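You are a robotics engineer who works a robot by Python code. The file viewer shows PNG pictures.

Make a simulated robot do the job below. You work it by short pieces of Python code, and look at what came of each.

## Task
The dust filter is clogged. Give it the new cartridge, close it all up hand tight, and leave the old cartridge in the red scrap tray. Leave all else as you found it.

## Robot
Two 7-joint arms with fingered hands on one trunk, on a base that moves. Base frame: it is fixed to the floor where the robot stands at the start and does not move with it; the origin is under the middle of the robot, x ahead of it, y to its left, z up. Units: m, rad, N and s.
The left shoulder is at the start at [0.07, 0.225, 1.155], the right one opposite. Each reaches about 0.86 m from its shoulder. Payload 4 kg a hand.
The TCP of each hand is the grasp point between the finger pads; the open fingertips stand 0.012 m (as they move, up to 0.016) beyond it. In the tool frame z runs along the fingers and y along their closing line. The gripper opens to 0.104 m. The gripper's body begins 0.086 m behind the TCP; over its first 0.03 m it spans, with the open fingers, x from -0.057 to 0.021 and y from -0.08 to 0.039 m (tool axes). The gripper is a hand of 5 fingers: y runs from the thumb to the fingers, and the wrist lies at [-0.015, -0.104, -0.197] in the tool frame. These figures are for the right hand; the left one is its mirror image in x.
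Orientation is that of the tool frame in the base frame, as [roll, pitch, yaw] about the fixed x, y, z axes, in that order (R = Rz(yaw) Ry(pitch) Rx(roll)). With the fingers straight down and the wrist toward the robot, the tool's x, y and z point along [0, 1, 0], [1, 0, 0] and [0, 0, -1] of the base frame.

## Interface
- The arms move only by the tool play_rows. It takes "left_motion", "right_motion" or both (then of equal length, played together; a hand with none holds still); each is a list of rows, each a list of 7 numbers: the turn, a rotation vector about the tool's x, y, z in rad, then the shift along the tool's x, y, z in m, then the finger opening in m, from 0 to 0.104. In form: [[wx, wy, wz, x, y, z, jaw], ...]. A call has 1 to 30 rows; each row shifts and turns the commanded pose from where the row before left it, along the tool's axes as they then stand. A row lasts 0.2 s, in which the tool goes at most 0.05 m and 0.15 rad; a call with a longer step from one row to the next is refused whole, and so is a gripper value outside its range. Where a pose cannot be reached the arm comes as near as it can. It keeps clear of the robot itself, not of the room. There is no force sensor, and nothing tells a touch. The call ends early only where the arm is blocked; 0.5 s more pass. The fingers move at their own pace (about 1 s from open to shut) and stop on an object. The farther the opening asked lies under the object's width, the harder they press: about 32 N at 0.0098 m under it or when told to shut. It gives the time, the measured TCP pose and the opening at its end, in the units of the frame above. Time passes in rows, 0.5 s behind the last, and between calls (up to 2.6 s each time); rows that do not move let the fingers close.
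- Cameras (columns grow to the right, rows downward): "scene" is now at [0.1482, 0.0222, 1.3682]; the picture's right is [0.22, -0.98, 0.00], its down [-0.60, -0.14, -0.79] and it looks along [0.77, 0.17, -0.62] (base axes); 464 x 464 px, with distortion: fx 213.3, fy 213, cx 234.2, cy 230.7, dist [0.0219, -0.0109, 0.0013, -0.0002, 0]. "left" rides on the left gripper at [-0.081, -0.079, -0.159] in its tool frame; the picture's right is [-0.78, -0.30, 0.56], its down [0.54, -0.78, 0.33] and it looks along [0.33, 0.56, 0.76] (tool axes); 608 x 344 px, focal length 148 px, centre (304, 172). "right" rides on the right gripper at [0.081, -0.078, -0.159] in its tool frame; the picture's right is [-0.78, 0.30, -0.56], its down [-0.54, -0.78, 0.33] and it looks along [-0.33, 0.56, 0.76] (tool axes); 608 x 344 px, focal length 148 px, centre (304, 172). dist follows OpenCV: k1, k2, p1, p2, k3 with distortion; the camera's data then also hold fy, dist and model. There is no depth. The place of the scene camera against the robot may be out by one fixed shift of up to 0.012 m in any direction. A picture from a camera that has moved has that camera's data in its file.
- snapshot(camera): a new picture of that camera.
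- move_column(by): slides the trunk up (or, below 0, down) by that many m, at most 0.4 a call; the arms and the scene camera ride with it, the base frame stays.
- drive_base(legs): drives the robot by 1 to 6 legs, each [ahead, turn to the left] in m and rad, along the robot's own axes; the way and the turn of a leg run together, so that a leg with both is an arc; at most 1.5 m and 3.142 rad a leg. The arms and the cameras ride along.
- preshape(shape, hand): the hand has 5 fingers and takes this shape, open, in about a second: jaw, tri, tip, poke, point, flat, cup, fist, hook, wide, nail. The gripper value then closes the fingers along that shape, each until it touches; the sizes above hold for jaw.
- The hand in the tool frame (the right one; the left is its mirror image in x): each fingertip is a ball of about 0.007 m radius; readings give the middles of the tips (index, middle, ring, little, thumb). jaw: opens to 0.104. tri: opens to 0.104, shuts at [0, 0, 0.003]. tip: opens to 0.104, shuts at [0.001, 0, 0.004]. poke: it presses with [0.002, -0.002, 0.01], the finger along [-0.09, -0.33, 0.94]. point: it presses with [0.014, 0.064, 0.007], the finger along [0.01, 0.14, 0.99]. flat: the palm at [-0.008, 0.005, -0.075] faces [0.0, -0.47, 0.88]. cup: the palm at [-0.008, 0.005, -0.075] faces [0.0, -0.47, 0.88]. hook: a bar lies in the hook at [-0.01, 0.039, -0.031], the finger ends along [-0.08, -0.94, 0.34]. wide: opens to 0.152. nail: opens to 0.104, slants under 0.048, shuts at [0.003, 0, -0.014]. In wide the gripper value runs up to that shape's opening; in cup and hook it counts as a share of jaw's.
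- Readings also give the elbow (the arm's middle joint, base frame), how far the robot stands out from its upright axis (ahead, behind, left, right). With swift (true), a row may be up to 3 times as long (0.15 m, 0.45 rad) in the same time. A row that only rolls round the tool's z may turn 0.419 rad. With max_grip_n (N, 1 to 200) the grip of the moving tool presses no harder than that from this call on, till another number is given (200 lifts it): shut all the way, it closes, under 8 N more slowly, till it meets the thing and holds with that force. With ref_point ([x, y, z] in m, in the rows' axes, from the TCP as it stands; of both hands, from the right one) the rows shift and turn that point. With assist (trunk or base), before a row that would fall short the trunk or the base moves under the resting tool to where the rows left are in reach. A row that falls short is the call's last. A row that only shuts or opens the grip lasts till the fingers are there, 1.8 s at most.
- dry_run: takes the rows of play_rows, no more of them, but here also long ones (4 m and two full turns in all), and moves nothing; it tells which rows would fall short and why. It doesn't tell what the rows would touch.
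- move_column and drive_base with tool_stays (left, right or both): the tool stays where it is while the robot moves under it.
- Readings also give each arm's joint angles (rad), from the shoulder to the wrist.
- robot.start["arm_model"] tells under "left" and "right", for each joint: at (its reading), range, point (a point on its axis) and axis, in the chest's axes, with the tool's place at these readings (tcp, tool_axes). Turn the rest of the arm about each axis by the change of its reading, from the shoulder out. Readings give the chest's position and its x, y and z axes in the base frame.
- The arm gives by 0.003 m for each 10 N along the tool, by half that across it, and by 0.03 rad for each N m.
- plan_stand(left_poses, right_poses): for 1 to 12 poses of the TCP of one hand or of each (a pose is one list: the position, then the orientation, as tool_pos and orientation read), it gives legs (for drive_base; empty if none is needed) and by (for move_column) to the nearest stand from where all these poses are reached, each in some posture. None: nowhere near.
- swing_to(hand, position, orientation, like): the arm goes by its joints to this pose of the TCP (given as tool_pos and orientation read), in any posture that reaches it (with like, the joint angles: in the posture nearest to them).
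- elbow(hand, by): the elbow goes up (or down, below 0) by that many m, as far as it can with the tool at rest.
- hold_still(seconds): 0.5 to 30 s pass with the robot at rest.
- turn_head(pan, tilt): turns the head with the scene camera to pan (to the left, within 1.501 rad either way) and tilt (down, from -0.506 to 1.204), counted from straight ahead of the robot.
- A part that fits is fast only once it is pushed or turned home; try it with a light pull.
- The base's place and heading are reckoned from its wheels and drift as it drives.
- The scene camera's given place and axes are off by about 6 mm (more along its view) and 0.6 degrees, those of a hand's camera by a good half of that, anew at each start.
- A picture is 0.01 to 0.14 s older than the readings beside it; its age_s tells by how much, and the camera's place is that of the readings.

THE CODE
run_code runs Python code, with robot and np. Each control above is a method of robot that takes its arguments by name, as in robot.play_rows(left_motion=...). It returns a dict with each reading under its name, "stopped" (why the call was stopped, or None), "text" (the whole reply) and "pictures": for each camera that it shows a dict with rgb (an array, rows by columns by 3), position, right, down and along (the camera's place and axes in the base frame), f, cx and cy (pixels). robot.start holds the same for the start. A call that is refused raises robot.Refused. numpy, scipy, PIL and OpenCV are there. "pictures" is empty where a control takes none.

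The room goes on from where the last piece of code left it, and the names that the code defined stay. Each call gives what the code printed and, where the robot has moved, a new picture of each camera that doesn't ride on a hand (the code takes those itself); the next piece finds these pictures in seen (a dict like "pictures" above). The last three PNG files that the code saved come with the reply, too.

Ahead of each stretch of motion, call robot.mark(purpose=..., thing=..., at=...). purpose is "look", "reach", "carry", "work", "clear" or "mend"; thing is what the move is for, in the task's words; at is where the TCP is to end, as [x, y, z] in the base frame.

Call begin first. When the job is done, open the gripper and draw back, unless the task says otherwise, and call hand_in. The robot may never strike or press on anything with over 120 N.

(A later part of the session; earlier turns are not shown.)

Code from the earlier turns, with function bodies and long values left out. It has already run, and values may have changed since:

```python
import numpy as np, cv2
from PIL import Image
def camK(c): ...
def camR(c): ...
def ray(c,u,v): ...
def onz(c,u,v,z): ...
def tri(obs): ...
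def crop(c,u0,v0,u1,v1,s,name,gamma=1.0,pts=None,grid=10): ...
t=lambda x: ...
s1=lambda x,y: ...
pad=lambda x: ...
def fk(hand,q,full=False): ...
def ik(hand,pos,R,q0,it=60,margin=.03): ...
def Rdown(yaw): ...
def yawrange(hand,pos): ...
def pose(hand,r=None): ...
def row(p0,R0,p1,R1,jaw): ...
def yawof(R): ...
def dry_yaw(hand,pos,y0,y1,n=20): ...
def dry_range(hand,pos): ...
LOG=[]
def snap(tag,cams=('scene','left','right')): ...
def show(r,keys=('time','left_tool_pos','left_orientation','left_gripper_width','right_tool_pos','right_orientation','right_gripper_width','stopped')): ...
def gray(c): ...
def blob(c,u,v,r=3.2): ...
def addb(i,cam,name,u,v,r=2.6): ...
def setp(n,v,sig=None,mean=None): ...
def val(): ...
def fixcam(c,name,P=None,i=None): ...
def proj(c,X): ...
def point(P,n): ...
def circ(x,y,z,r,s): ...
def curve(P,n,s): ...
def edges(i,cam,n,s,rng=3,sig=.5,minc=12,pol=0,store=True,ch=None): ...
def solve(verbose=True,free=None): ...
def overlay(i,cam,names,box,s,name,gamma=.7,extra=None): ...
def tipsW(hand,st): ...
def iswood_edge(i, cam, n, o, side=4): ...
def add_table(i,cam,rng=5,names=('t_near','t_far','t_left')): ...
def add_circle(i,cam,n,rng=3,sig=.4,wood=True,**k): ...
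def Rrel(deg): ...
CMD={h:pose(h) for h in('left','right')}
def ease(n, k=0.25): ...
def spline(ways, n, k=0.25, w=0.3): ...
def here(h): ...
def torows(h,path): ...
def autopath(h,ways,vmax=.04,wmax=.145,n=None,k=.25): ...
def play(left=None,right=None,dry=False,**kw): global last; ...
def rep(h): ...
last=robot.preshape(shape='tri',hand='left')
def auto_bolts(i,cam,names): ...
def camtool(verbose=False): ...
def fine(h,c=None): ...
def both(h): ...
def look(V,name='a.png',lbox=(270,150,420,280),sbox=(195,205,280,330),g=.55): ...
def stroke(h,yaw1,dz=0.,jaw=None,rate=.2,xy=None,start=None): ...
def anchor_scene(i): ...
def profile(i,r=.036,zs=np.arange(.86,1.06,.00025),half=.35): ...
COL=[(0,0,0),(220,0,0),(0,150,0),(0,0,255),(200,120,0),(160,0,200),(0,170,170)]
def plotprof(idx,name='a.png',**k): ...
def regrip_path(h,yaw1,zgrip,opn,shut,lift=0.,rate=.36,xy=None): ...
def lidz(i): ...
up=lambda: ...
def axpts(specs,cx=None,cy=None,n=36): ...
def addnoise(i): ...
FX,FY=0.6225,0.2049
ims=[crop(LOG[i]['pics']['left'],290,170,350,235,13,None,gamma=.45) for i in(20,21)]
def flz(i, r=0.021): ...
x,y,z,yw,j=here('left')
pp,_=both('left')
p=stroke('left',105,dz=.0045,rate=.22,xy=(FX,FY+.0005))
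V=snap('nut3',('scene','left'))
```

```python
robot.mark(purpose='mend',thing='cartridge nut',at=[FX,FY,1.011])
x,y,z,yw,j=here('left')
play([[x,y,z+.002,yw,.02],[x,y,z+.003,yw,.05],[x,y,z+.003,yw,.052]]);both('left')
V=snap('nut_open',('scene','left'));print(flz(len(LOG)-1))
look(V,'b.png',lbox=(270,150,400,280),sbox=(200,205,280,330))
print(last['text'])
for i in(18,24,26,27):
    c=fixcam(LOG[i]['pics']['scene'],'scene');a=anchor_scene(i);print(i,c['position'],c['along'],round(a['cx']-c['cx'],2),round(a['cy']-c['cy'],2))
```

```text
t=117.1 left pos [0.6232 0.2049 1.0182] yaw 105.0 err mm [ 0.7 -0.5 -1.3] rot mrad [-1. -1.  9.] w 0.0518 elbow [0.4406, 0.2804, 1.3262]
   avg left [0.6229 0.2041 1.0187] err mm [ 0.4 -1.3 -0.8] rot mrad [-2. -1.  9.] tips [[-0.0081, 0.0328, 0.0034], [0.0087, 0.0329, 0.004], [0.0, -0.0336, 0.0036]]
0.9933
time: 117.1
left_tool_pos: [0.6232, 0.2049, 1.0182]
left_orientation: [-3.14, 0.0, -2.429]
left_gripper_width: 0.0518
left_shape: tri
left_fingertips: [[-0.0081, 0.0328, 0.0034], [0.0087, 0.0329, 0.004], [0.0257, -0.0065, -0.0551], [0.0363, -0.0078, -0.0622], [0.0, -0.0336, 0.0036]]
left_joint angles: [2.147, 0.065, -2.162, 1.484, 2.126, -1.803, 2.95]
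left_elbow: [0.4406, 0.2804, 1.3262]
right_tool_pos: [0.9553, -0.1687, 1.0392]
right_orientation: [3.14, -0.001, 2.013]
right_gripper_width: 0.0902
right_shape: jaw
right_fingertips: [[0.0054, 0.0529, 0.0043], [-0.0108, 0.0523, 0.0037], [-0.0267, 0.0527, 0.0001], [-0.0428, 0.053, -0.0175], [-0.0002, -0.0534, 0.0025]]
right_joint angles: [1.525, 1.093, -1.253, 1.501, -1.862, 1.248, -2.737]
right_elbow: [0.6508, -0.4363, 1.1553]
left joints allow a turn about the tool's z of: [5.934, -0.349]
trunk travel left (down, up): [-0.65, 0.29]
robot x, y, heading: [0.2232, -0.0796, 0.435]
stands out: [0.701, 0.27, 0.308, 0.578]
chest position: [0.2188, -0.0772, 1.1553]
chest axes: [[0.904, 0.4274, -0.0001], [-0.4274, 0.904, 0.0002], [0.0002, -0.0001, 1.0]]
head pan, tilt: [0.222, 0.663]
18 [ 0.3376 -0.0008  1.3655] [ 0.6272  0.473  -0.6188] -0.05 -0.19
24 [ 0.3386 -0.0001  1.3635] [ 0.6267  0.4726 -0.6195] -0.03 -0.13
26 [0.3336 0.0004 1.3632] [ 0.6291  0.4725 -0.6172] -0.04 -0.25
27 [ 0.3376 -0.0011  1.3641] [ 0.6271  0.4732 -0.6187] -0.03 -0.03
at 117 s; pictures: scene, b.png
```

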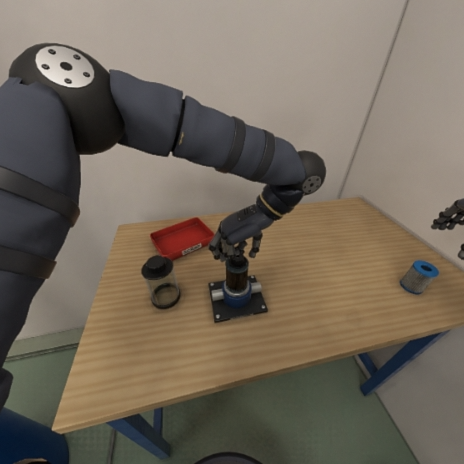

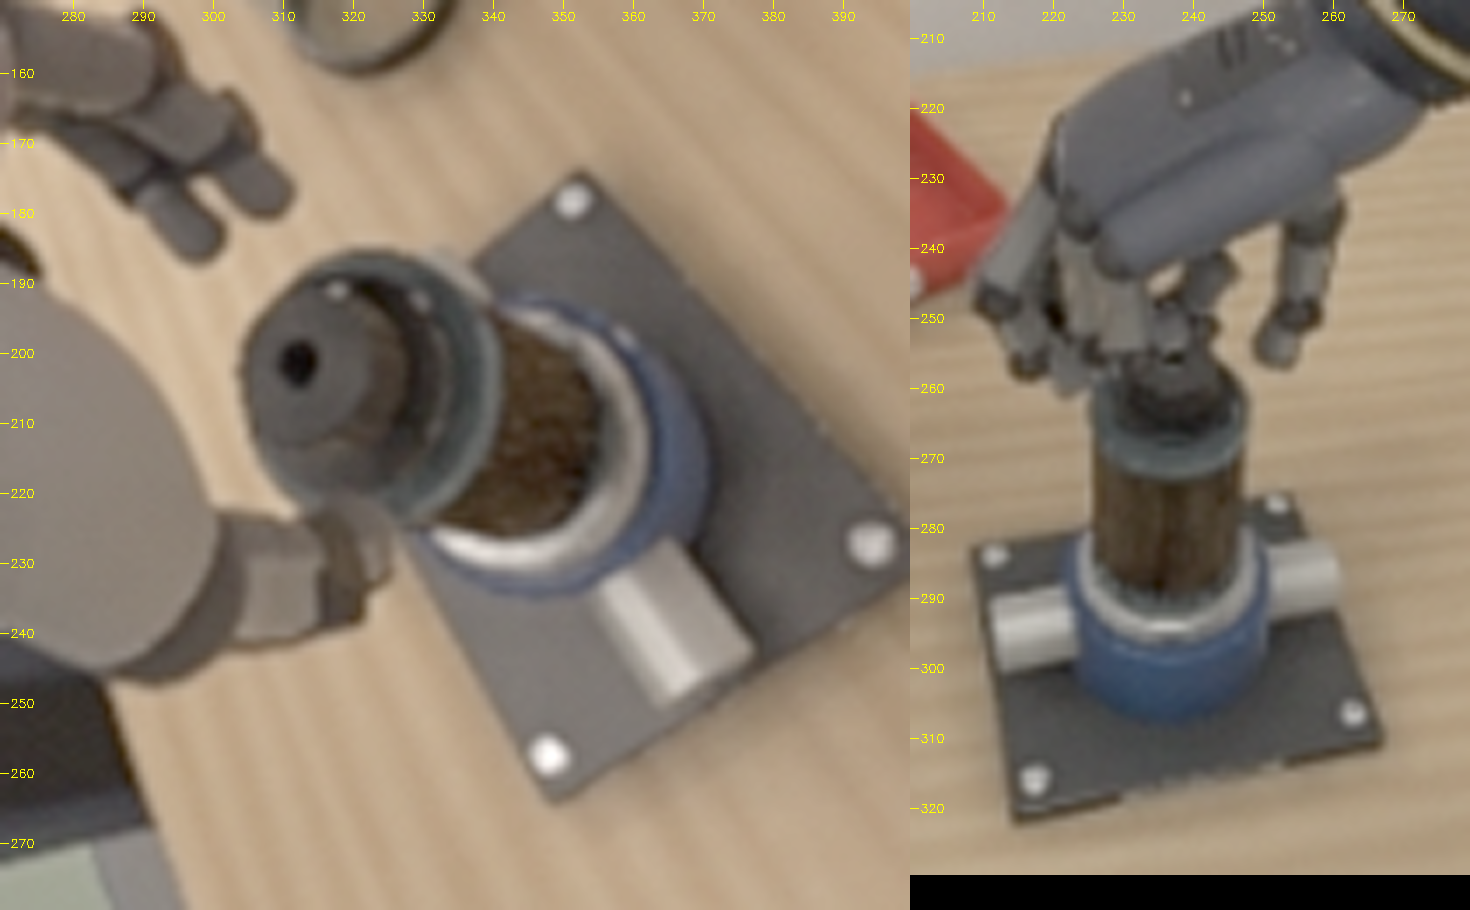

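```python
def anchor_hand(i,h='left',names=None):
    # hand camera of log i, refined on the visible bolts
    c=fixcam(LOG[i]['pics'][h],h);d=[]
    for n in names:
        X=point(val(),n);u,v=proj(c,X)[0];dd=(X-c['position'])@c['along'];r=max(1.8,.0065*c['f']/dd)
        uu,vv=blob(c,u,v,r+1);uu,vv=blob(c,uu,vv,r);d.append([uu-u,vv-v])
    return c,np.mean(d,0)
def darkblob(c,u,v,r=3.5):
    cc=dict(c);cc['rgb']=255-c['rgb'];return blob(cc,u,v,r)
def axis_hit(c,u,v):
    o,r=ray(c,u,v);tt=((np.array([FX,FY])-o[:2])@r[:2])/(r[:2]@r[:2]);X=o+tt*r;return X
for i,(u,v),nm in((21,(309.5,200),['fr','nr','fl']),(24,(309,201),['fr','nr','fl']),(27,(312,201.5),['fr','nr','fl'])):
    c,d=anchor_hand(i,names=nm);uu,vv=darkblob(c,u,v);print(i,d.round(2),round(uu,1),round(vv,1),axis_hit(c,uu,vv))
i=27;c,d=anchor_hand(i,names=['fr','nr','fl']);cs=anchor_scene(i)
pts=axpts([(1.0135,.0145),(.999,.021),(.991,.028),(1.0135,.004)],n=24)
a=crop(c,295,175,350,230,15,None,gamma=.4,pts=proj(c,pts));b=crop(cs,220,245,253,278,25,None,gamma=.4,pts=proj(cs,pts))
Image.fromarray(np.hstack([a,b])).save('a.png')
robot.snapshot(camera='scene');
```

```text
21 [ 0.05 -0.01] 310.0 199.7 [0.6225 0.2056 1.0114]
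24 [ 0.33 -0.19] 308.9 200.5 [0.6226 0.206  1.013 ]
27 [0.44 1.02] 312.3 201.4 [0.6225 0.2041 1.0111]
at 117 s; pictures: a.png
```

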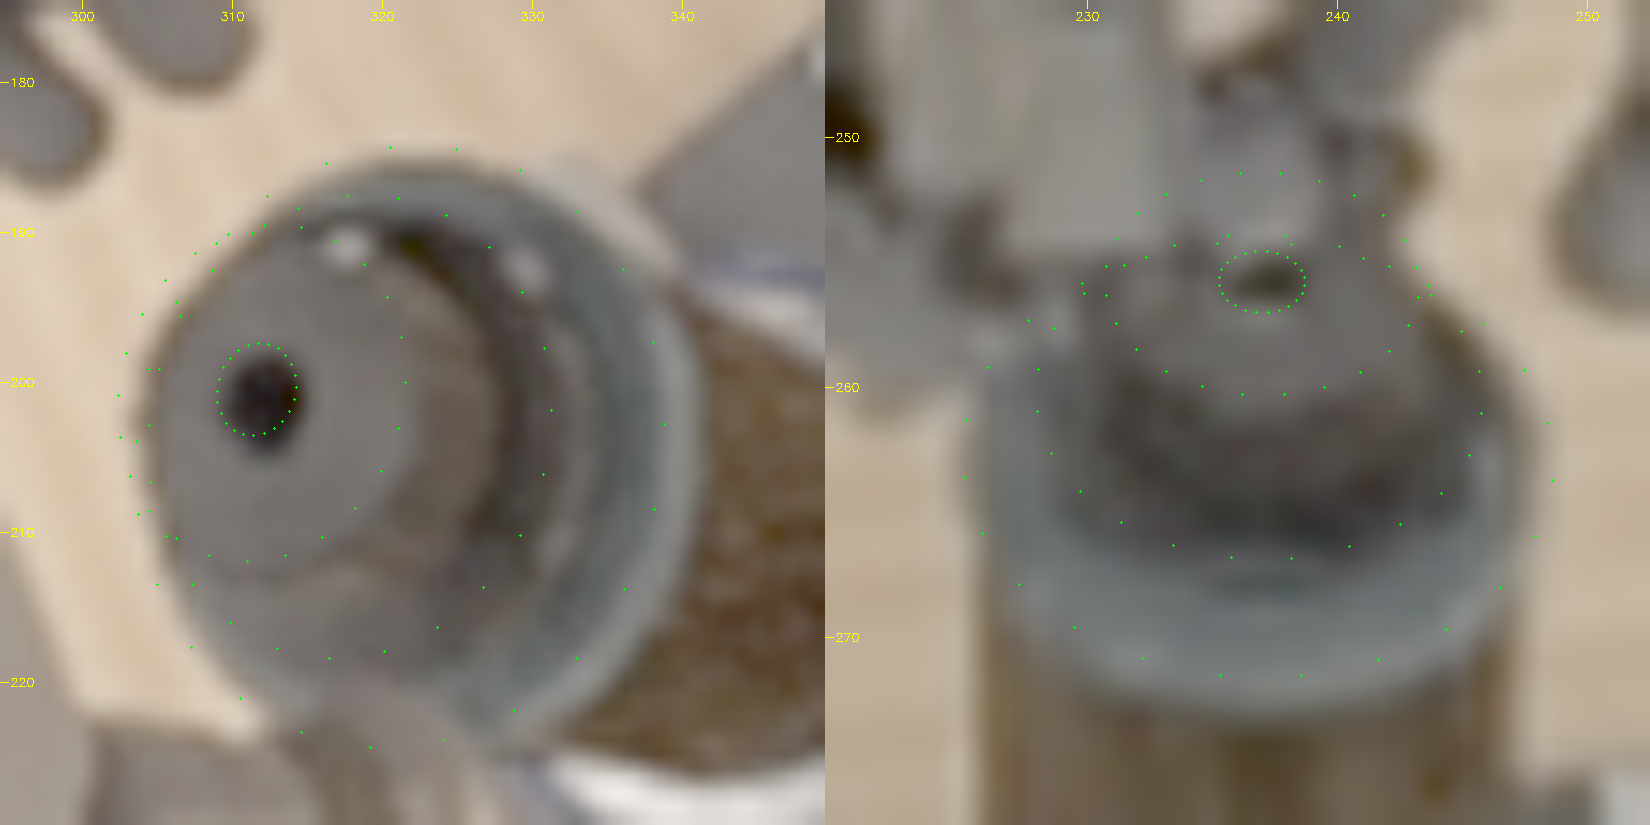

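```python
def recentre(h,target,tol=.0008):
    p,_=both(h);e=p[:2]-np.array(target);x,y,z,yw,j=here(h)
    if np.linalg.norm(e)>tol: x,y=np.array([x,y])-.8*e
    return [x,y,z,yw,j]
p=stroke('left',-180,0,.052,rate=.36)
p[-3:,2]=[p[-4,2],1.014,1.009];p[-2:,:2]=[FX,FY+.0008]
play(p)
w=recentre('left',(FX,FY))
play([w,[*w[:4],0.]],max_grip_n=20);both('left')
V=snap('nutgrip4',('scene','left'));look(V,'b.png',lbox=(270,150,400,280),sbox=(200,205,280,330))
```

```text
t=121.2 left pos [0.6244 0.2051 1.0092] yaw -180.0 err mm [ 1.9 -0.6  0.2] rot mrad [-4. -0.  7.] w 0.0516 elbow [0.4383, 0.3608, 1.2035]
   avg left [0.6233 0.2045 1.009 ] err mm [ 0.8 -1.2 -0. ] rot mrad [-5. -1.  7.] tips [[-0.0081, 0.0328, 0.0034], [0.0087, 0.0329, 0.004], [0.0, -0.0336, 0.0036]]
t=123.4 left pos [0.6237 0.2059 1.0091] yaw -180.0 err mm [ 1.8 -0.2  0.1] rot mrad [-4. -1. 10.] w 0.0198 elbow [0.4385, 0.3641, 1.2031]
   avg left [0.6229 0.2061 1.0085] err mm [ 1.   0.  -0.5] rot mrad [-4. -2. 11.] tips [[-0.009, 0.0147, 0.0021], [0.0103, 0.0169, 0.0029], [-0.0005, -0.0189, 0.0029]]
at 123 s; pictures: scene, b.png
```

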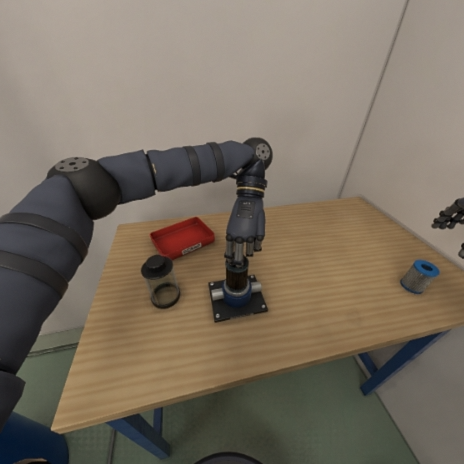

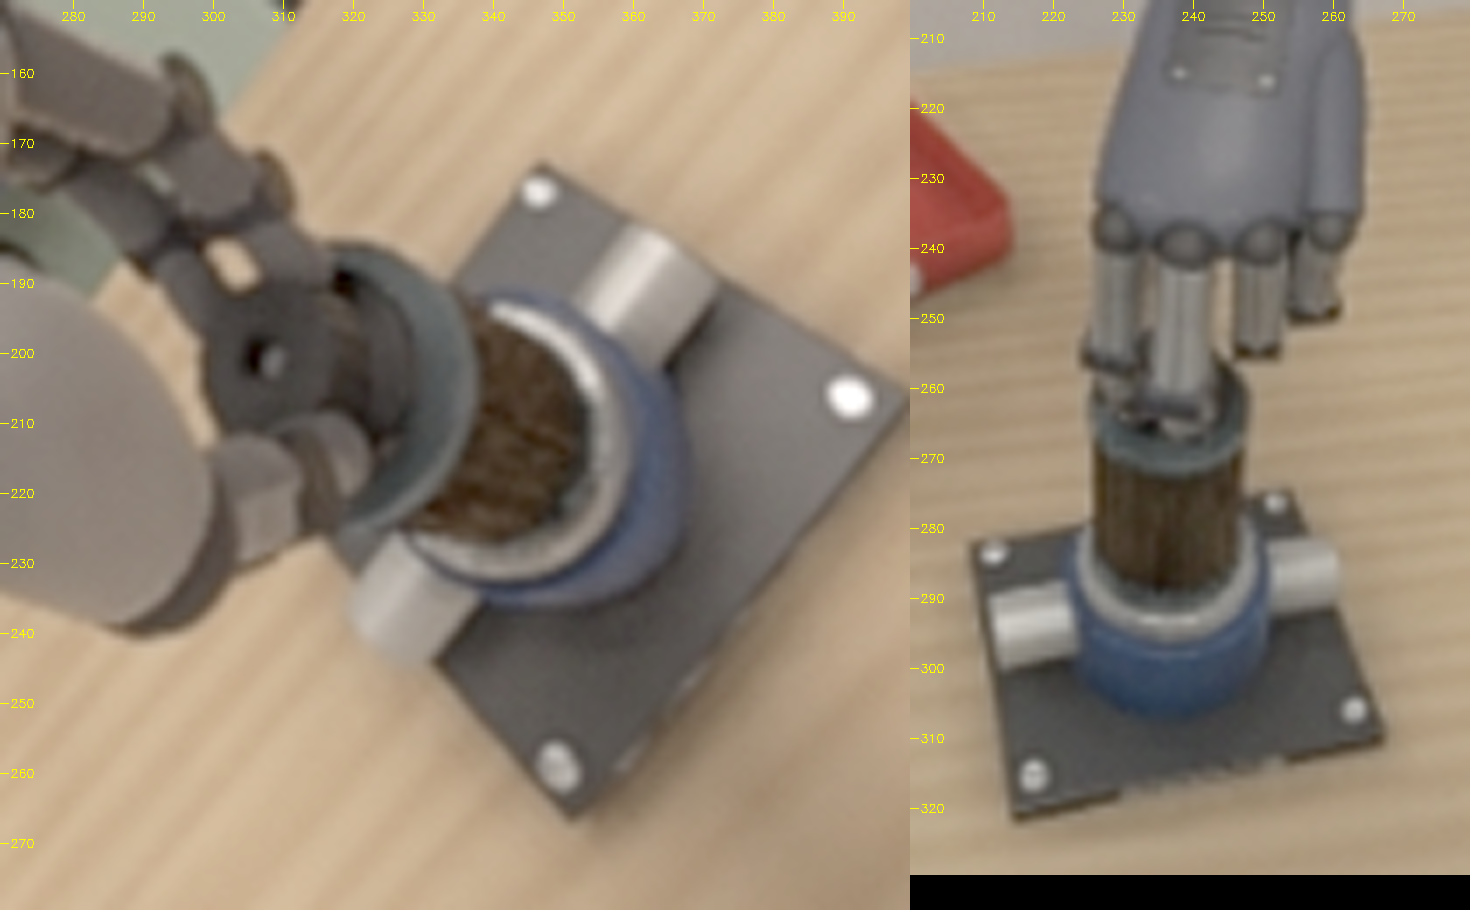

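```python
robot.mark(purpose='work',thing='cartridge nut (unscrew)',at=[FX,FY,1.013])
p=stroke('left',-20,dz=.0035,rate=.2,xy=(FX-.0007,FY+.0007))
play(p);pp,_=both('left')
V=snap('nut4a',('scene','left'));print(flz(len(LOG)-1))
if CMD['left'][0][2]-pp[2]>.0015 and last['left_gripper_width']>.012:
    p=stroke('left',105,dz=.0008,rate=.2,xy=(FX-.0003,FY+.0005))
    play(p);pp,_=both('left')
    V=snap('nut4b',('scene','left'));print(flz(len(LOG)-1))
look(V,'b.png',lbox=(270,150,400,280),sbox=(200,205,280,330))
```

```text
t=127.4 left pos [0.6233 0.2064 1.0104] yaw -20.0 err mm [ 1.5  0.8 -2.1] rot mrad [-7. -8.  1.] w 0.0184 elbow [0.3069, 0.4129, 1.3212]
   avg left [0.623  0.206  1.0104] err mm [ 1.2  0.4 -2.1] rot mrad [-7. -8.  2.] tips [[-0.0077, 0.017, 0.0043], [0.009, 0.0167, 0.0035], [-0.0008, -0.0178, 0.0025]]
0.9957
t=130.5 left pos [0.624  0.2064 1.0118] yaw 105.0 err mm [ 1.8  1.  -1.5] rot mrad [-1.  3.  5.] w 0.0184 elbow [0.4429, 0.2804, 1.3216]
   avg left [0.6233 0.2054 1.0112] err mm [ 1.1  0.  -2.1] rot mrad [-3.  3.  5.] tips [[-0.0088, 0.0166, 0.0045], [0.0085, 0.0167, 0.0042], [-0.0011, -0.0194, 0.003]]
0.9839
at 130 s; pictures: scene, b.png
```

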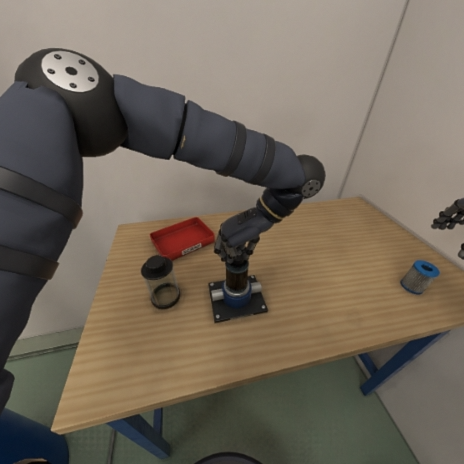

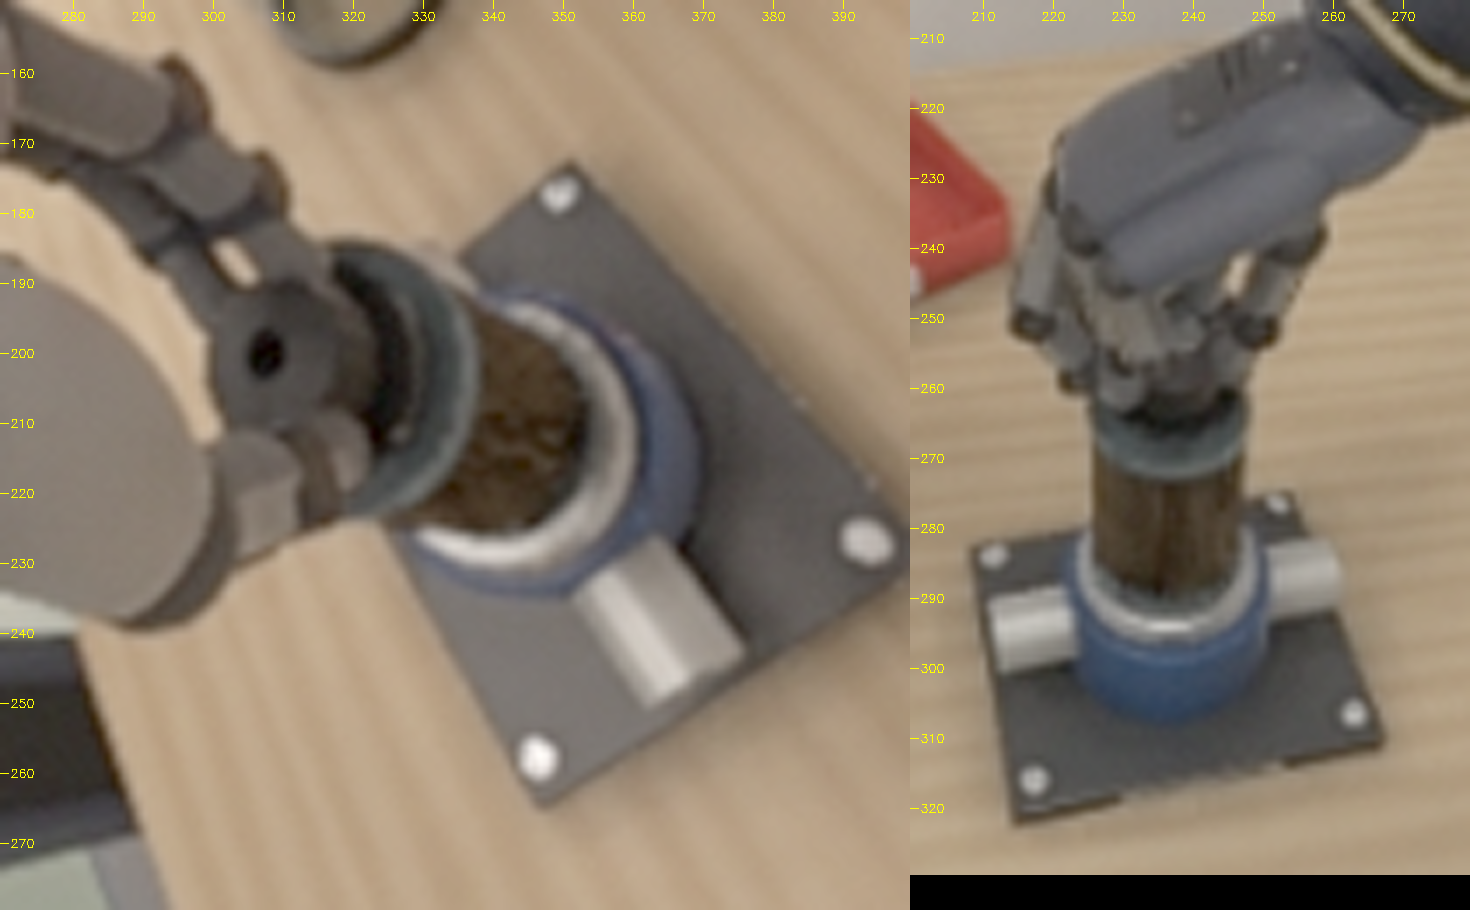

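```python
def nuttop(i,u=308,v=200.5):
    c=fixcam(LOG[i]['pics']['left'],'left');uu,vv=darkblob(c,u,v);return axis_hit(c,uu,vv)
print(nuttop(len(LOG)-1))
x,y,z,yw,j=here('left')
p=stroke('left',-180,0,.052,rate=.36)
p[-2:,2]=[1.012,1.0108];p[-2:,:2]=[FX-.0006,FY+.001]
play(np.vstack([[x,y,z,yw,.052],p,p[-1],[*p[-1][:4],0.]]));pp,_=both('left')
snap('nutgrip5',('scene','left'))
if np.linalg.norm(pp[:2]-[FX,FY])<.0025:
    p=stroke('left',-20,dz=.0035,rate=.2,xy=(FX-.0007,FY+.0003))
    play(p);pp,_=both('left')
    V=snap('nut5a',('scene','left'));print(nuttop(len(LOG)-1))
look(LOG[-1]['pics'],'b.png',lbox=(270,150,400,280),sbox=(200,205,280,330))
```

```text
[0.6225 0.2048 1.0135]
t=138.5 left pos [0.6232 0.2062 1.0096] yaw -180.0 err mm [ 1.3  0.3 -1.2] rot mrad [-3. -2.  2.] w 0.0179 elbow [0.4381, 0.3656, 1.2044]
   avg left [0.6229 0.2053 1.0103] err mm [ 1.  -0.6 -0.5] rot mrad [-4. -2.  2.] tips [[-0.0095, 0.0148, 0.0044], [0.0081, 0.0159, 0.0037], [0.0003, -0.0199, 0.0026]]
t=142.5 left pos [0.6238 0.2069 1.0122] yaw -20.0 err mm [ 2.   1.7 -2.1] rot mrad [-1. -2.  4.] w 0.0171 elbow [0.3068, 0.4092, 1.3259]
   avg left [0.6235 0.2061 1.0124] err mm [ 1.7  0.9 -1.9] rot mrad [-0. -3.  3.] tips [[-0.0101, 0.0155, 0.0039], [0.0085, 0.0161, 0.0043], [-0.0012, -0.0193, 0.0028]]
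[0.6234 0.2042 1.0155]
at 142 s; pictures: scene, b.png
```

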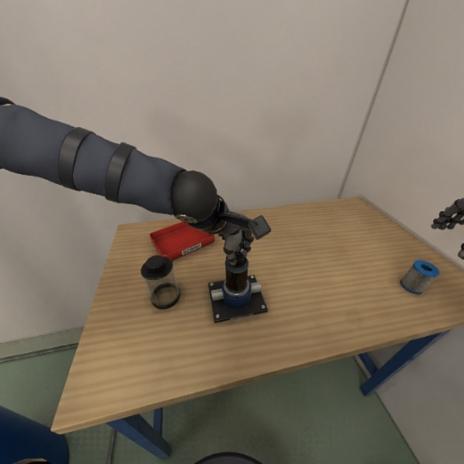

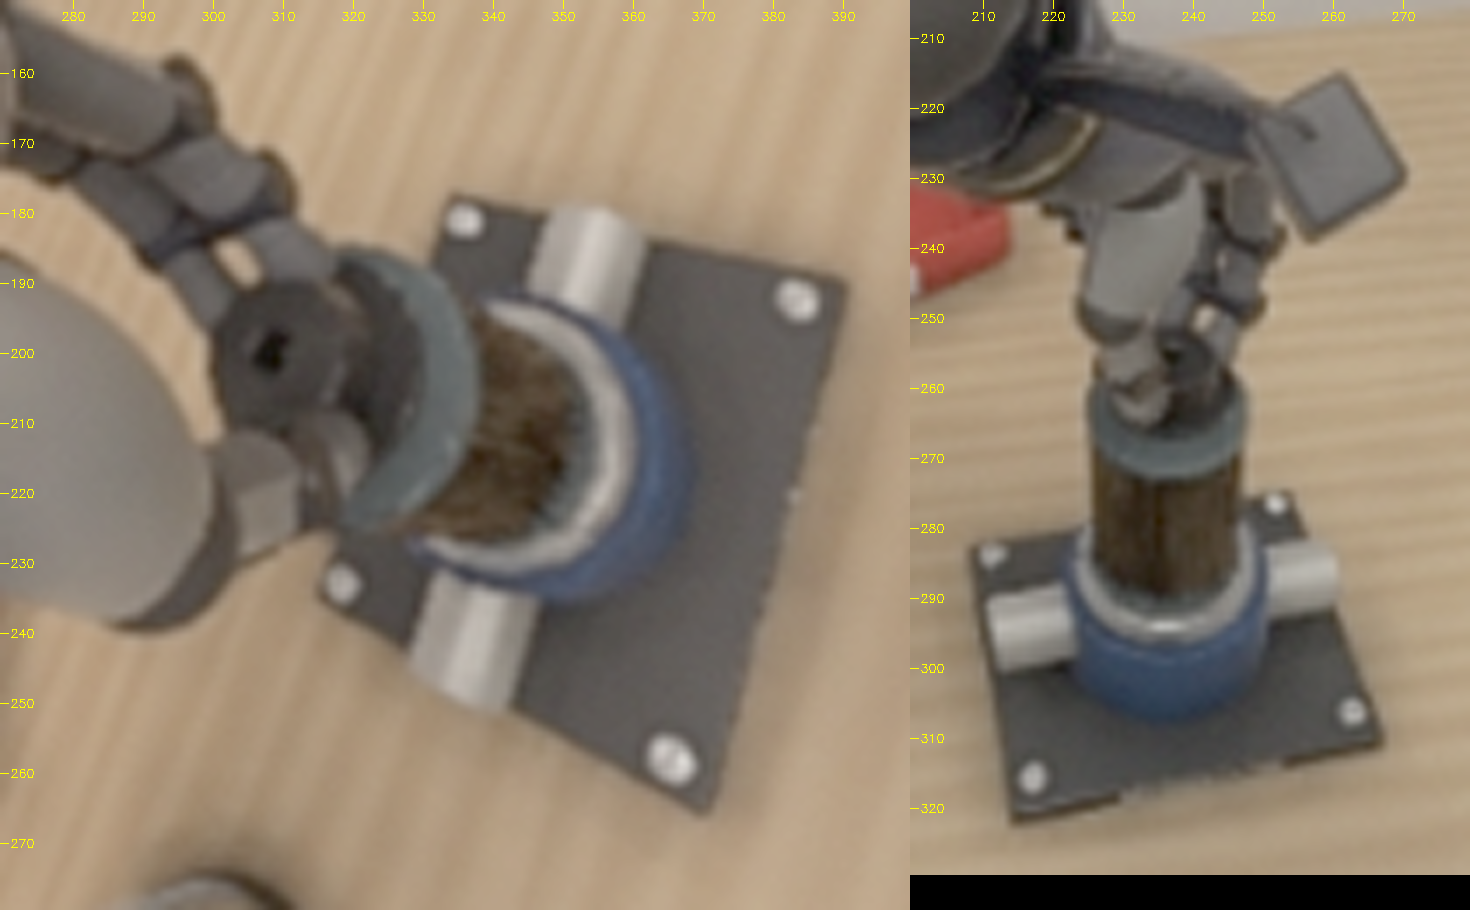

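```python
x,y,z,yw,j=here('left')
play([[x+.0005,y+.0003,z+.001,yw,j],[x+.0007,y+.0004,z+.0025,yw,j]]);pp,_=both('left')
V=snap('nutpull5',('scene','left'));print(nuttop(len(LOG)-1))
if CMD['left'][0][2]-pp[2]>.003:
    p=stroke('left',105,dz=-.0002,rate=.2,xy=(FX,FY+.0005))
    play(p);pp,_=both('left')
    V=snap('nut5b',('scene','left'));print(nuttop(len(LOG)-1))
look(V,'b.png',lbox=(270,150,400,280),sbox=(200,205,280,330))
```

```text
t=143.1 left pos [0.6237 0.207  1.0126] yaw -20.0 err mm [ 1.2  1.4 -4.2] rot mrad [-1.  0.  2.] w 0.017 elbow [0.3068, 0.4092, 1.3259]
   avg left [0.623  0.2065 1.0126] err mm [ 0.5  0.9 -4.2] rot mrad [-1.  0.  3.] tips [[-0.0101, 0.0155, 0.0039], [0.0085, 0.0161, 0.0043], [-0.0017, -0.0181, 0.0024]]
[0.6227 0.2047 1.0158]
t=146.3 left pos [0.6233 0.2052 1.0147] yaw 105.0 err mm [ 0.8 -0.2 -1.9] rot mrad [3. 4. 2.] w 0.0162 elbow [0.4394, 0.2772, 1.3293]
   avg left [0.6229 0.2042 1.0139] err mm [ 0.4 -1.2 -2.7] rot mrad [1. 3. 2.] tips [[-0.0099, 0.0142, 0.0041], [0.0092, 0.0151, 0.0039], [-0.0006, -0.0197, 0.0037]]
[0.6224 0.2036 1.0139]
at 146 s; pictures: scene, b.png
```

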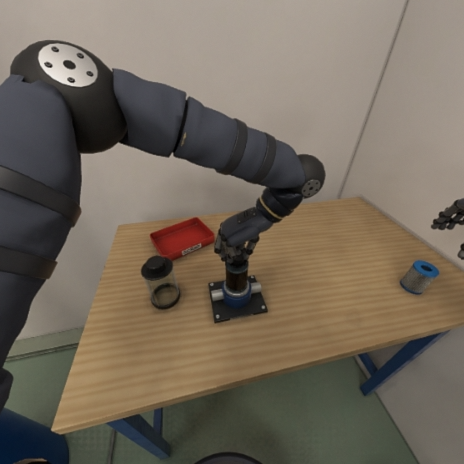

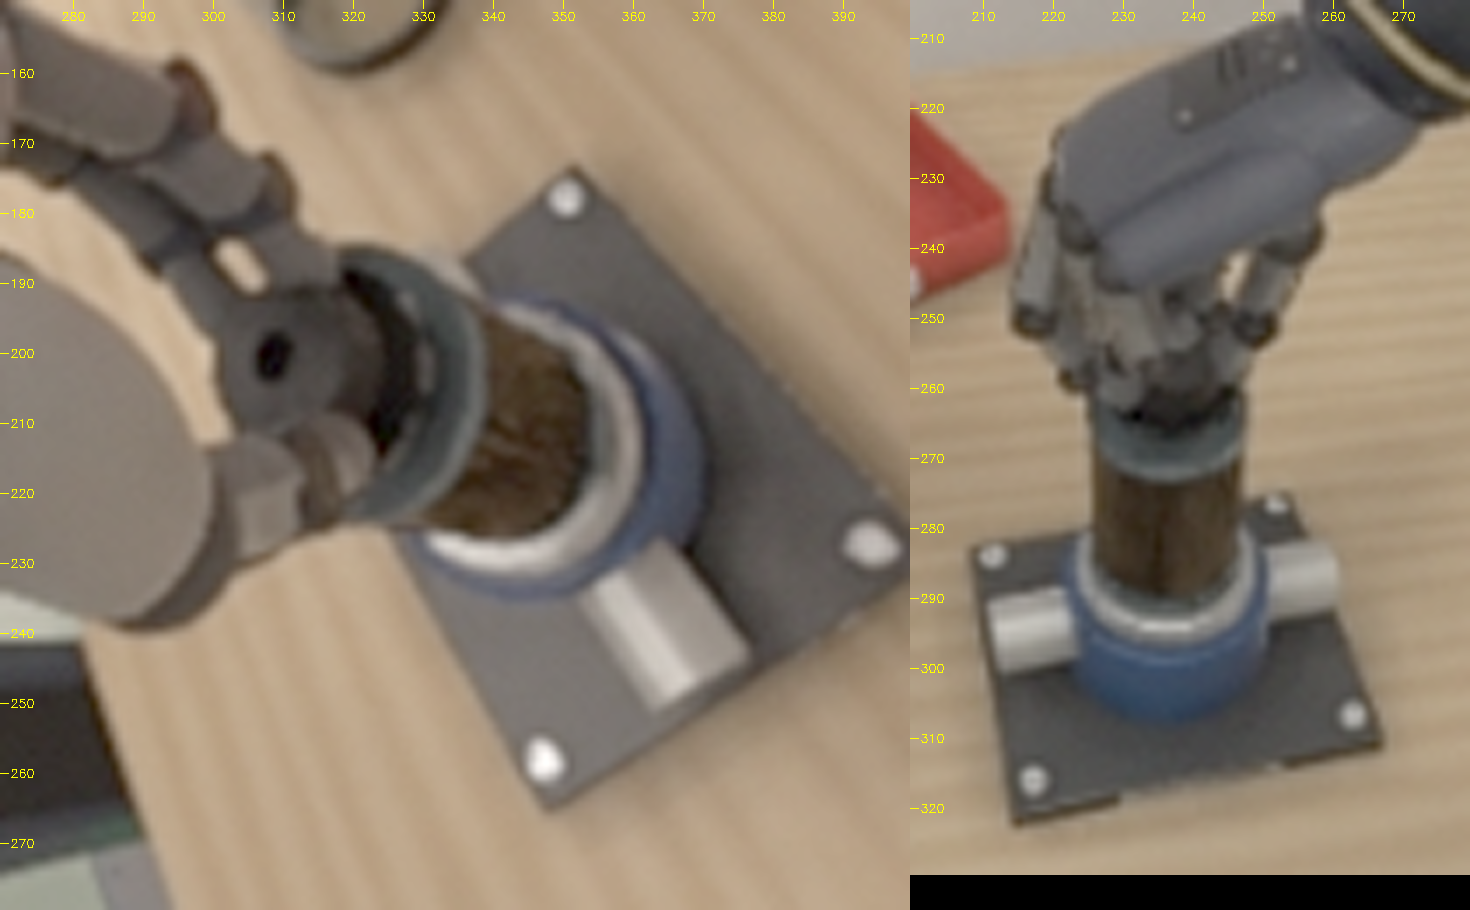

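```python
print([(k,l['tag']) for k,l in enumerate(LOG)][18:])
idx=[k for k,l in enumerate(LOG) if l['tag'] in('bowl_down','nut1','nut2','nut_open','nut4b','nut5b')]
im=np.full((700,1500,3),255,np.uint8);zs=np.arange(.97,1.02,.0001)
for z in np.arange(.97,1.02,.002):
    x=int((z-.97)*30000);cv2.line(im,(x,0),(x,700),(215,215,215));cv2.putText(im,'%.3f'%z,(x+2,690),0,.4,(0,0,0))
for n,i in enumerate(idx):
    _,p=profile(i,r=.021,zs=zs,half=.4);g=p[1:].mean(0)
    cv2.polylines(im,[np.c_[(zs-.97)*30000,660-g*9].astype(np.int32)],False,COL[n%7],1,cv2.LINE_AA);cv2.putText(im,f"{i} {LOG[i]['tag']}",(10,20+20*n),0,.6,COL[n%7])
Image.fromarray(im).save('a.png')
Image.fromarray(np.hstack([crop(LOG[i]['pics']['scene'],222,246,252,280,10,None,gamma=.45) for i in idx])).save('b.png')
robot.snapshot(camera='scene');
```

```text
[(18, 'bowl_down'), (19, 'bowl_released'), (20, 'nutgrip'), (21, 'nut1'), (22, 'nutpull1'), (23, 'nutgrip2'), (24, 'nut2'), (25, 'nutgrip3'), (26, 'nut3'), (27, 'nut_open'), (28, 'nutgrip4'), (29, 'nut4a'), (30, 'nut4b'), (31, 'nutgrip5'), (32, 'nut5a'), (33, 'nutpull5'), (34, 'nut5b')]
at 146 s; pictures: a.png, b.png
```

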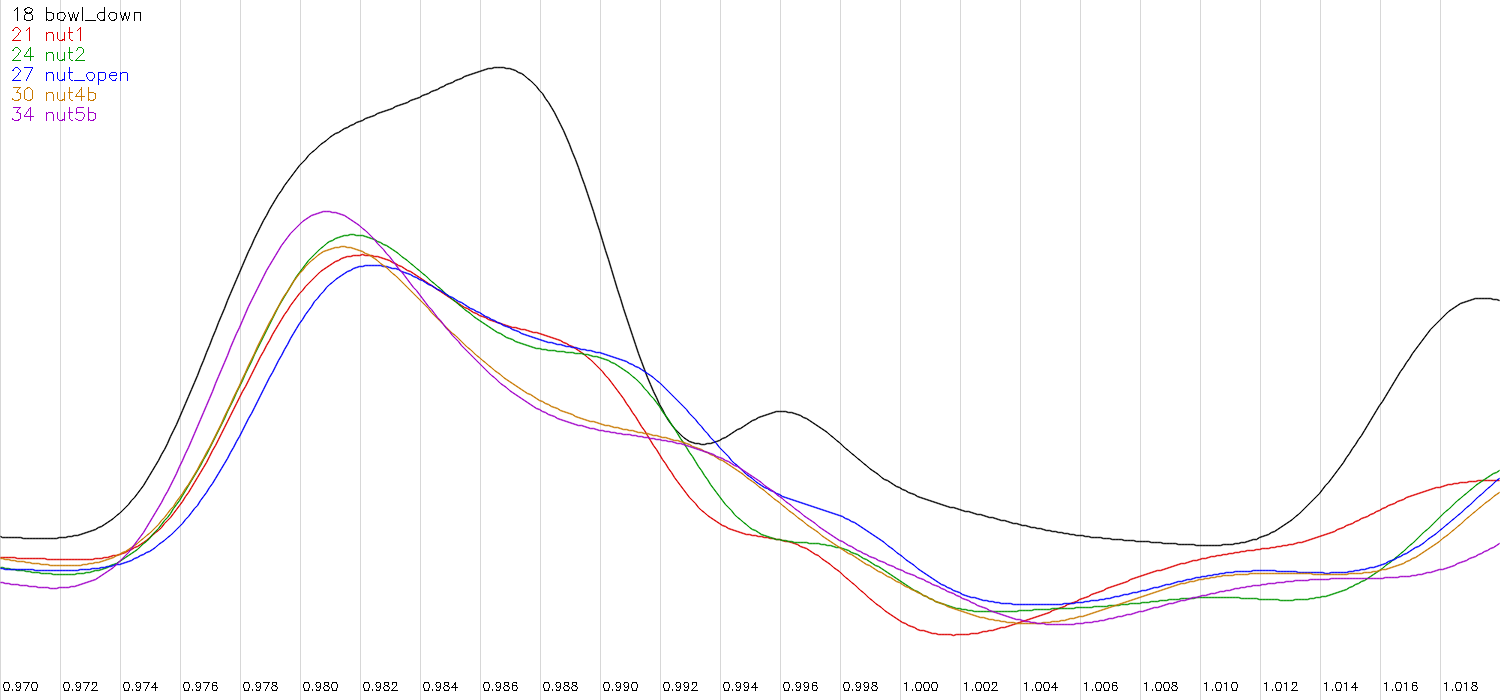

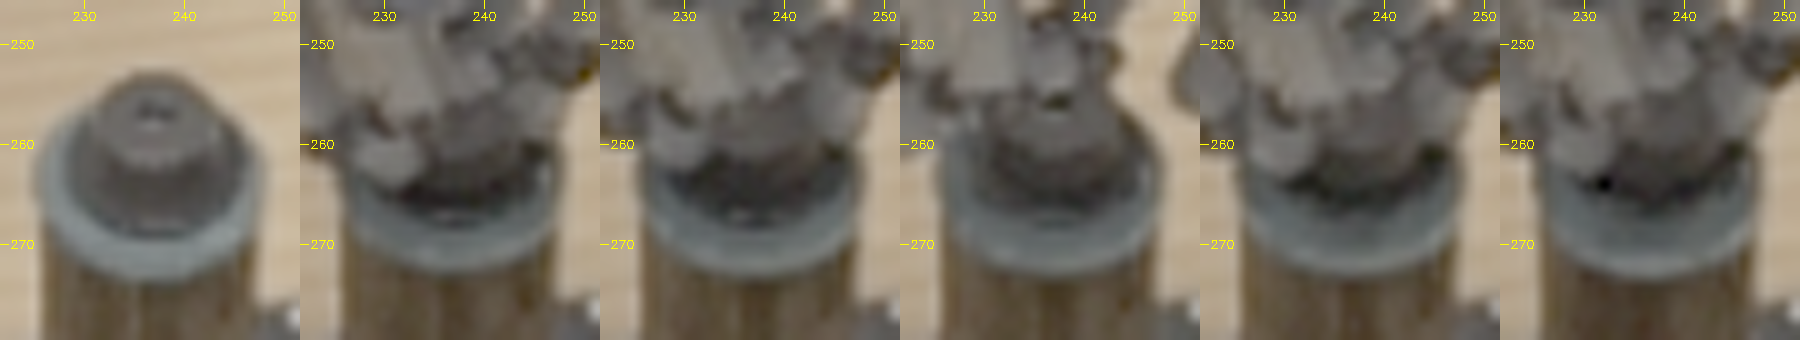

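```python
def nut_stroke_off(zg,tag):
    x,y,z,yw,j=here('left')
    p=stroke('left',-180,0,.052,rate=.36)
    p[-2:,2]=[(z+zg)/2,zg];p[-2:,:2]=[FX-.0005,FY+.001]
    play(np.vstack([[x,y,z,yw,.052],p,p[-1],[*p[-1][:4],0.]]));pp,_=both('left')
    snap(tag+'g',('scene','left'))
    if np.linalg.norm(pp[:2]-[FX,FY])>.0025: return None
    p=stroke('left',105,dz=.0045,rate=.22,xy=(FX-.0003,FY+.0006))
    play(p);pp,_=both('left')
    V=snap(tag,('scene','left'));print(nuttop(len(LOG)-1))
    return CMD['left'][0][2]-pp[2]
lag=nut_stroke_off(1.012,'nut6');print(lag)
look(LOG[-1]['pics'],'b.png',lbox=(270,150,400,280),sbox=(200,205,280,330))
```

```text
t=153.4 left pos [0.6217 0.2068 1.0127] yaw -180.0 err mm [-0.3  0.9  0.7] rot mrad [0. 2. 6.] w 0.0227 elbow [0.441, 0.3636, 1.2049]
   avg left [0.6213 0.2068 1.0123] err mm [-0.7  0.9  0.3] rot mrad [1. 2. 7.] tips [[-0.0086, 0.0152, 0.0033], [0.0098, 0.0171, 0.0037], [-0.0009, -0.0213, 0.0026]]
t=159.4 left pos [0.6234 0.2064 1.0172] yaw 105.0 err mm [1.2 0.9 0.7] rot mrad [1. 3. 3.] w 0.0195 elbow [0.4408, 0.2853, 1.3212]
   avg left [0.6223 0.206  1.0169] err mm [0.1 0.5 0.4] rot mrad [1. 2. 4.] tips [[-0.0086, 0.0152, 0.0033], [0.0078, 0.0156, 0.0037], [-0.0001, -0.0185, 0.0029]]
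[0.6225 0.2045 1.021 ]
-0.0003962441055000987
at 159 s; pictures: scene, b.png
```

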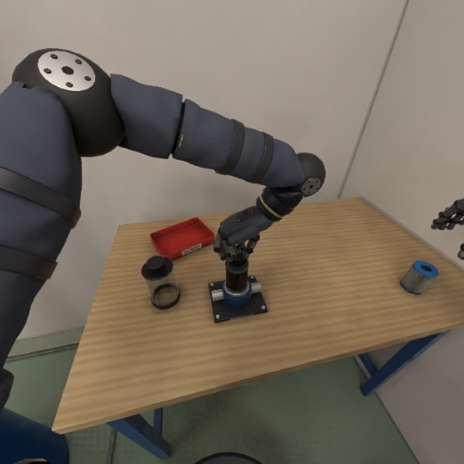

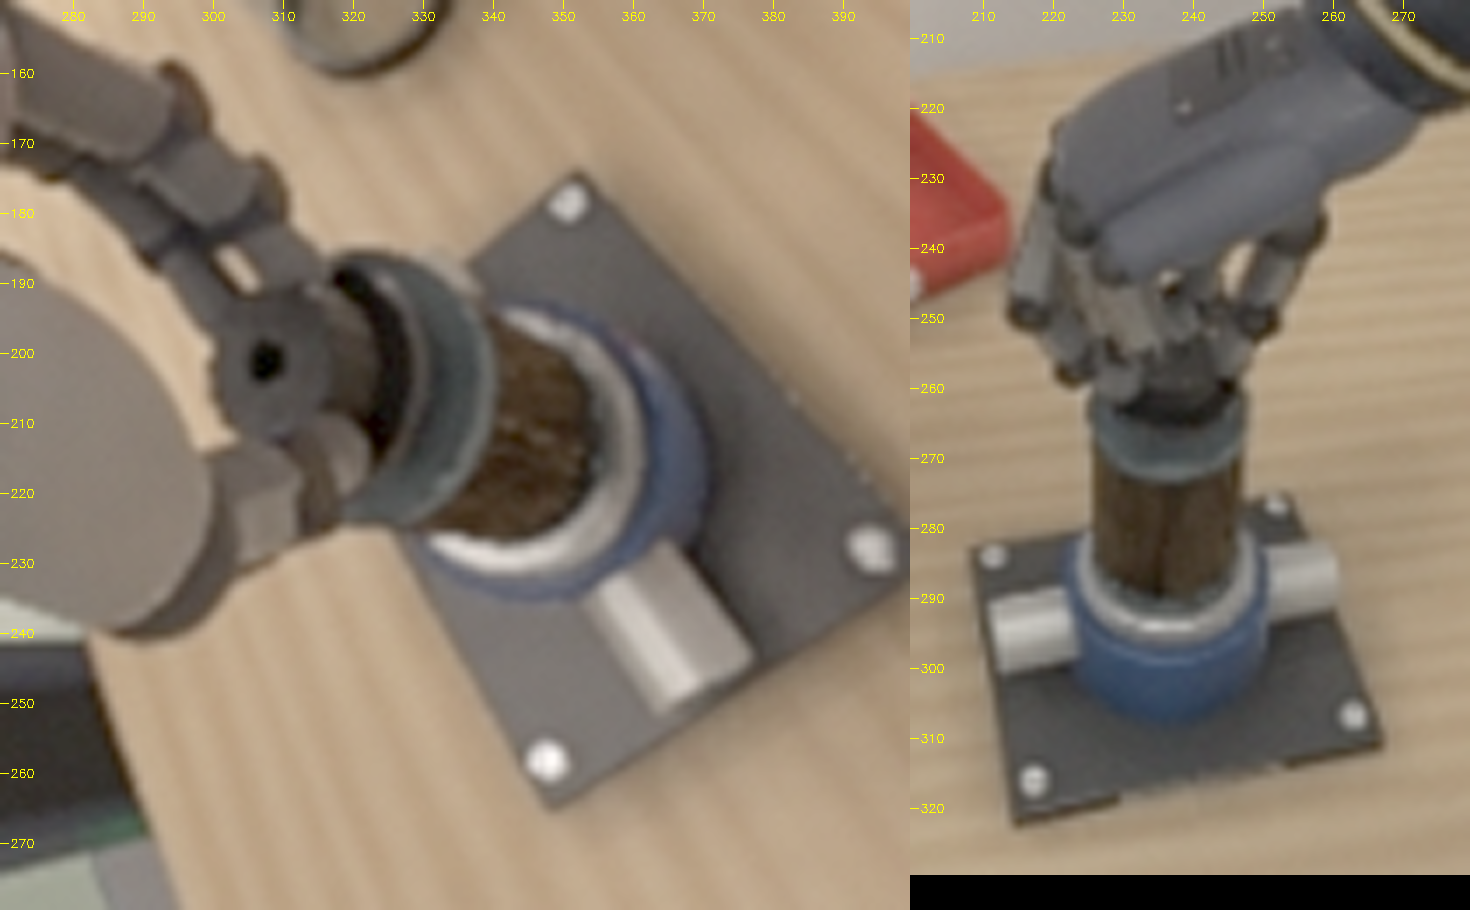

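```python
NUT=np.array([.478,.185])
robot.mark(purpose='carry',thing='cartridge nut',at=[.478,.185,.865])
x,y,z,yw,j=here('left')
play([[x,y,z+d,yw,j] for d in(.002,.005,.009)]);pp,_=both('left')
if CMD['left'][0][2]-pp[2]<.002:
    play(autopath('left',[[x,y,1.04,105,j],[x-.03,y-.004,1.062,60,j]],vmax=.012));both('left')
V=snap('nut_up',('scene','left'))
look(V,'b.png',lbox=(270,150,400,280),sbox=(200,205,280,330),g=.45)
```

```text
t=160.5 left pos [0.623  0.2043 1.0254] yaw 105.0 err mm [ 0.8 -1.2 -0.1] rot mrad [-0.  3.  1.] w 0.0195 elbow [0.4391, 0.2826, 1.3264]
   avg left [0.6221 0.204  1.0256] err mm [-0.1 -1.5  0.1] rot mrad [-0.  3.  0.] tips [[-0.0086, 0.0152, 0.0033], [0.0097, 0.0161, 0.0038], [0.0, -0.019, 0.0031]]
t=163.7 left pos [0.5938 0.2012 1.0623] yaw 60.0 err mm [ 1.6 -0.3  0.3] rot mrad [ 1. -0.  5.] w 0.0195 elbow [0.384, 0.3224, 1.3655]
   avg left [0.5926 0.2016 1.0618] err mm [ 0.4  0.1 -0.2] rot mrad [2. 2. 5.] tips [[-0.0086, 0.0152, 0.0033], [0.0097, 0.0161, 0.0038], [0.0, -0.019, 0.0031]]
at 164 s; pictures: scene, b.png
```

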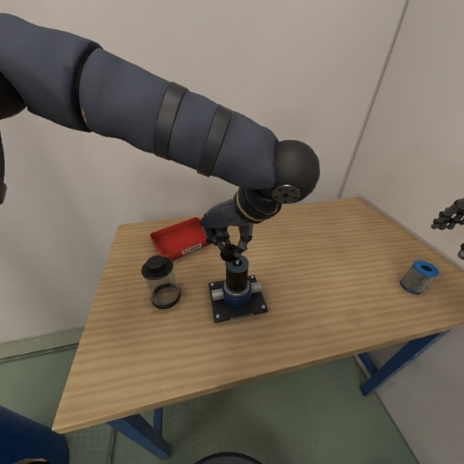

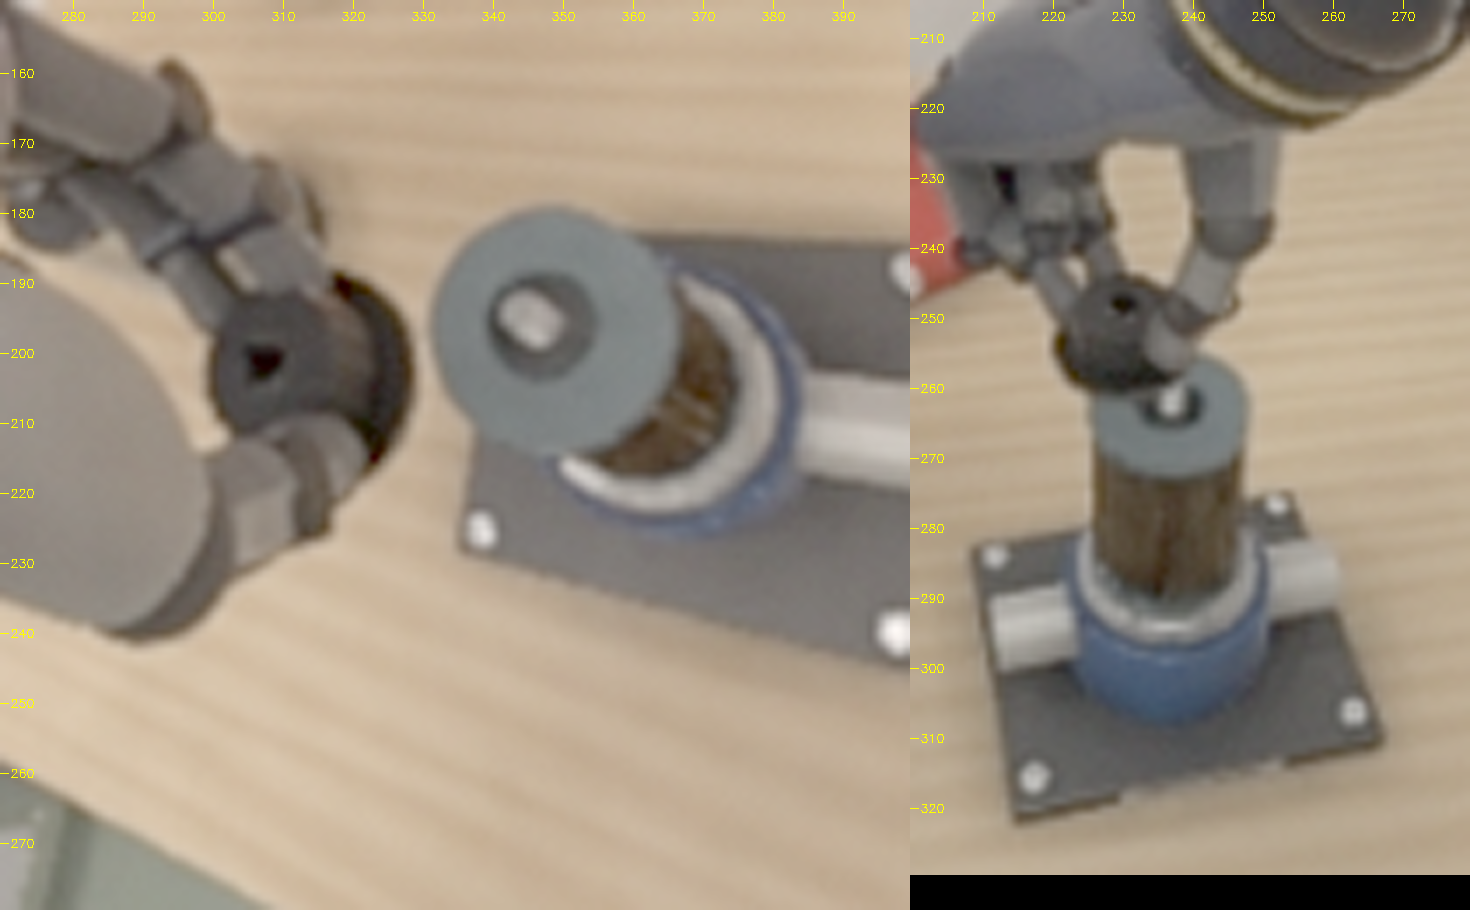

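```python
i=len(LOG)-1;print(i)
setp(f'n_{i}_left',np.zeros(6),[.001]*3+[.0006]*3)
c=fixcam(LOG[i]['pics']['left'],'left');print({n:proj(c,point(val(),n))[0].round(0) for n in('nl','nr','fl','fr')})
auto_bolts(i,'left',['nl','nr','fr']);add_table(i,'left',rng=3);solve(False,free=[f'n_{i}_left'])
c=fixcam(LOG[i]['pics']['left'],'left',None,i);cs=anchor_scene(i)
pts=axpts([(.990,.028),(.990,.011),(.998,.005)],n=24)
a=crop(c,325,172,380,227,15,None,gamma=.7,pts=proj(c,pts));b=crop(cs,220,245,253,278,25,None,gamma=.6,pts=proj(cs,pts))
Image.fromarray(np.hstack([a,b])).save('a.png')
x,y,z,yw,j=here('left')
p=autopath('left',[[.52,.19,1.03,0,j],[*(NUT+[.004,0]),.94,-45,j],[*NUT,.895,-50,j],[*NUT,.875,-50,j]],vmax=.03)
p=np.vstack([p,[[*NUT,zz,-50,j] for zz in(.871,.868,.8655,.864)]]);print(len(p))
r=play(p,dry=True)
if 'every row' in r['text']:
    play(p);both('left')
    V=snap('nut_down',('scene','left'));look(V,'b.png',lbox=(270,150,370,260),sbox=(150,270,260,380),g=.6)
```

```text
37
{'nl': array([338., 226.]), 'nr': array([398., 241.]), 'fl': array([344., 185.]), 'fr': array([400., 189.])}
37 left nl [ 0.2 -0.7]
37 left nr [-0.3 -0.8]
37 left fr [-0.1 -0.4]
23
dry 23 left hand would fall short: row 11, 12, 13, 14, 15, 16, 17, 18 (row 11: joint 4 at its end (1 is at the shoulder); short by 0.008 m and 0.087 rad; another posture of the arm reaches the last pose; with assist the robot looks for a place from which the rows are in reach)
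left fingertips at the last pose, as now bent (base frame): [[0.489, 0.171, 0.86], [0.497, 0.186, 0.86], [0.486, 0.209, 0.93], [0
at 164 s; pictures: scene, a.png
```

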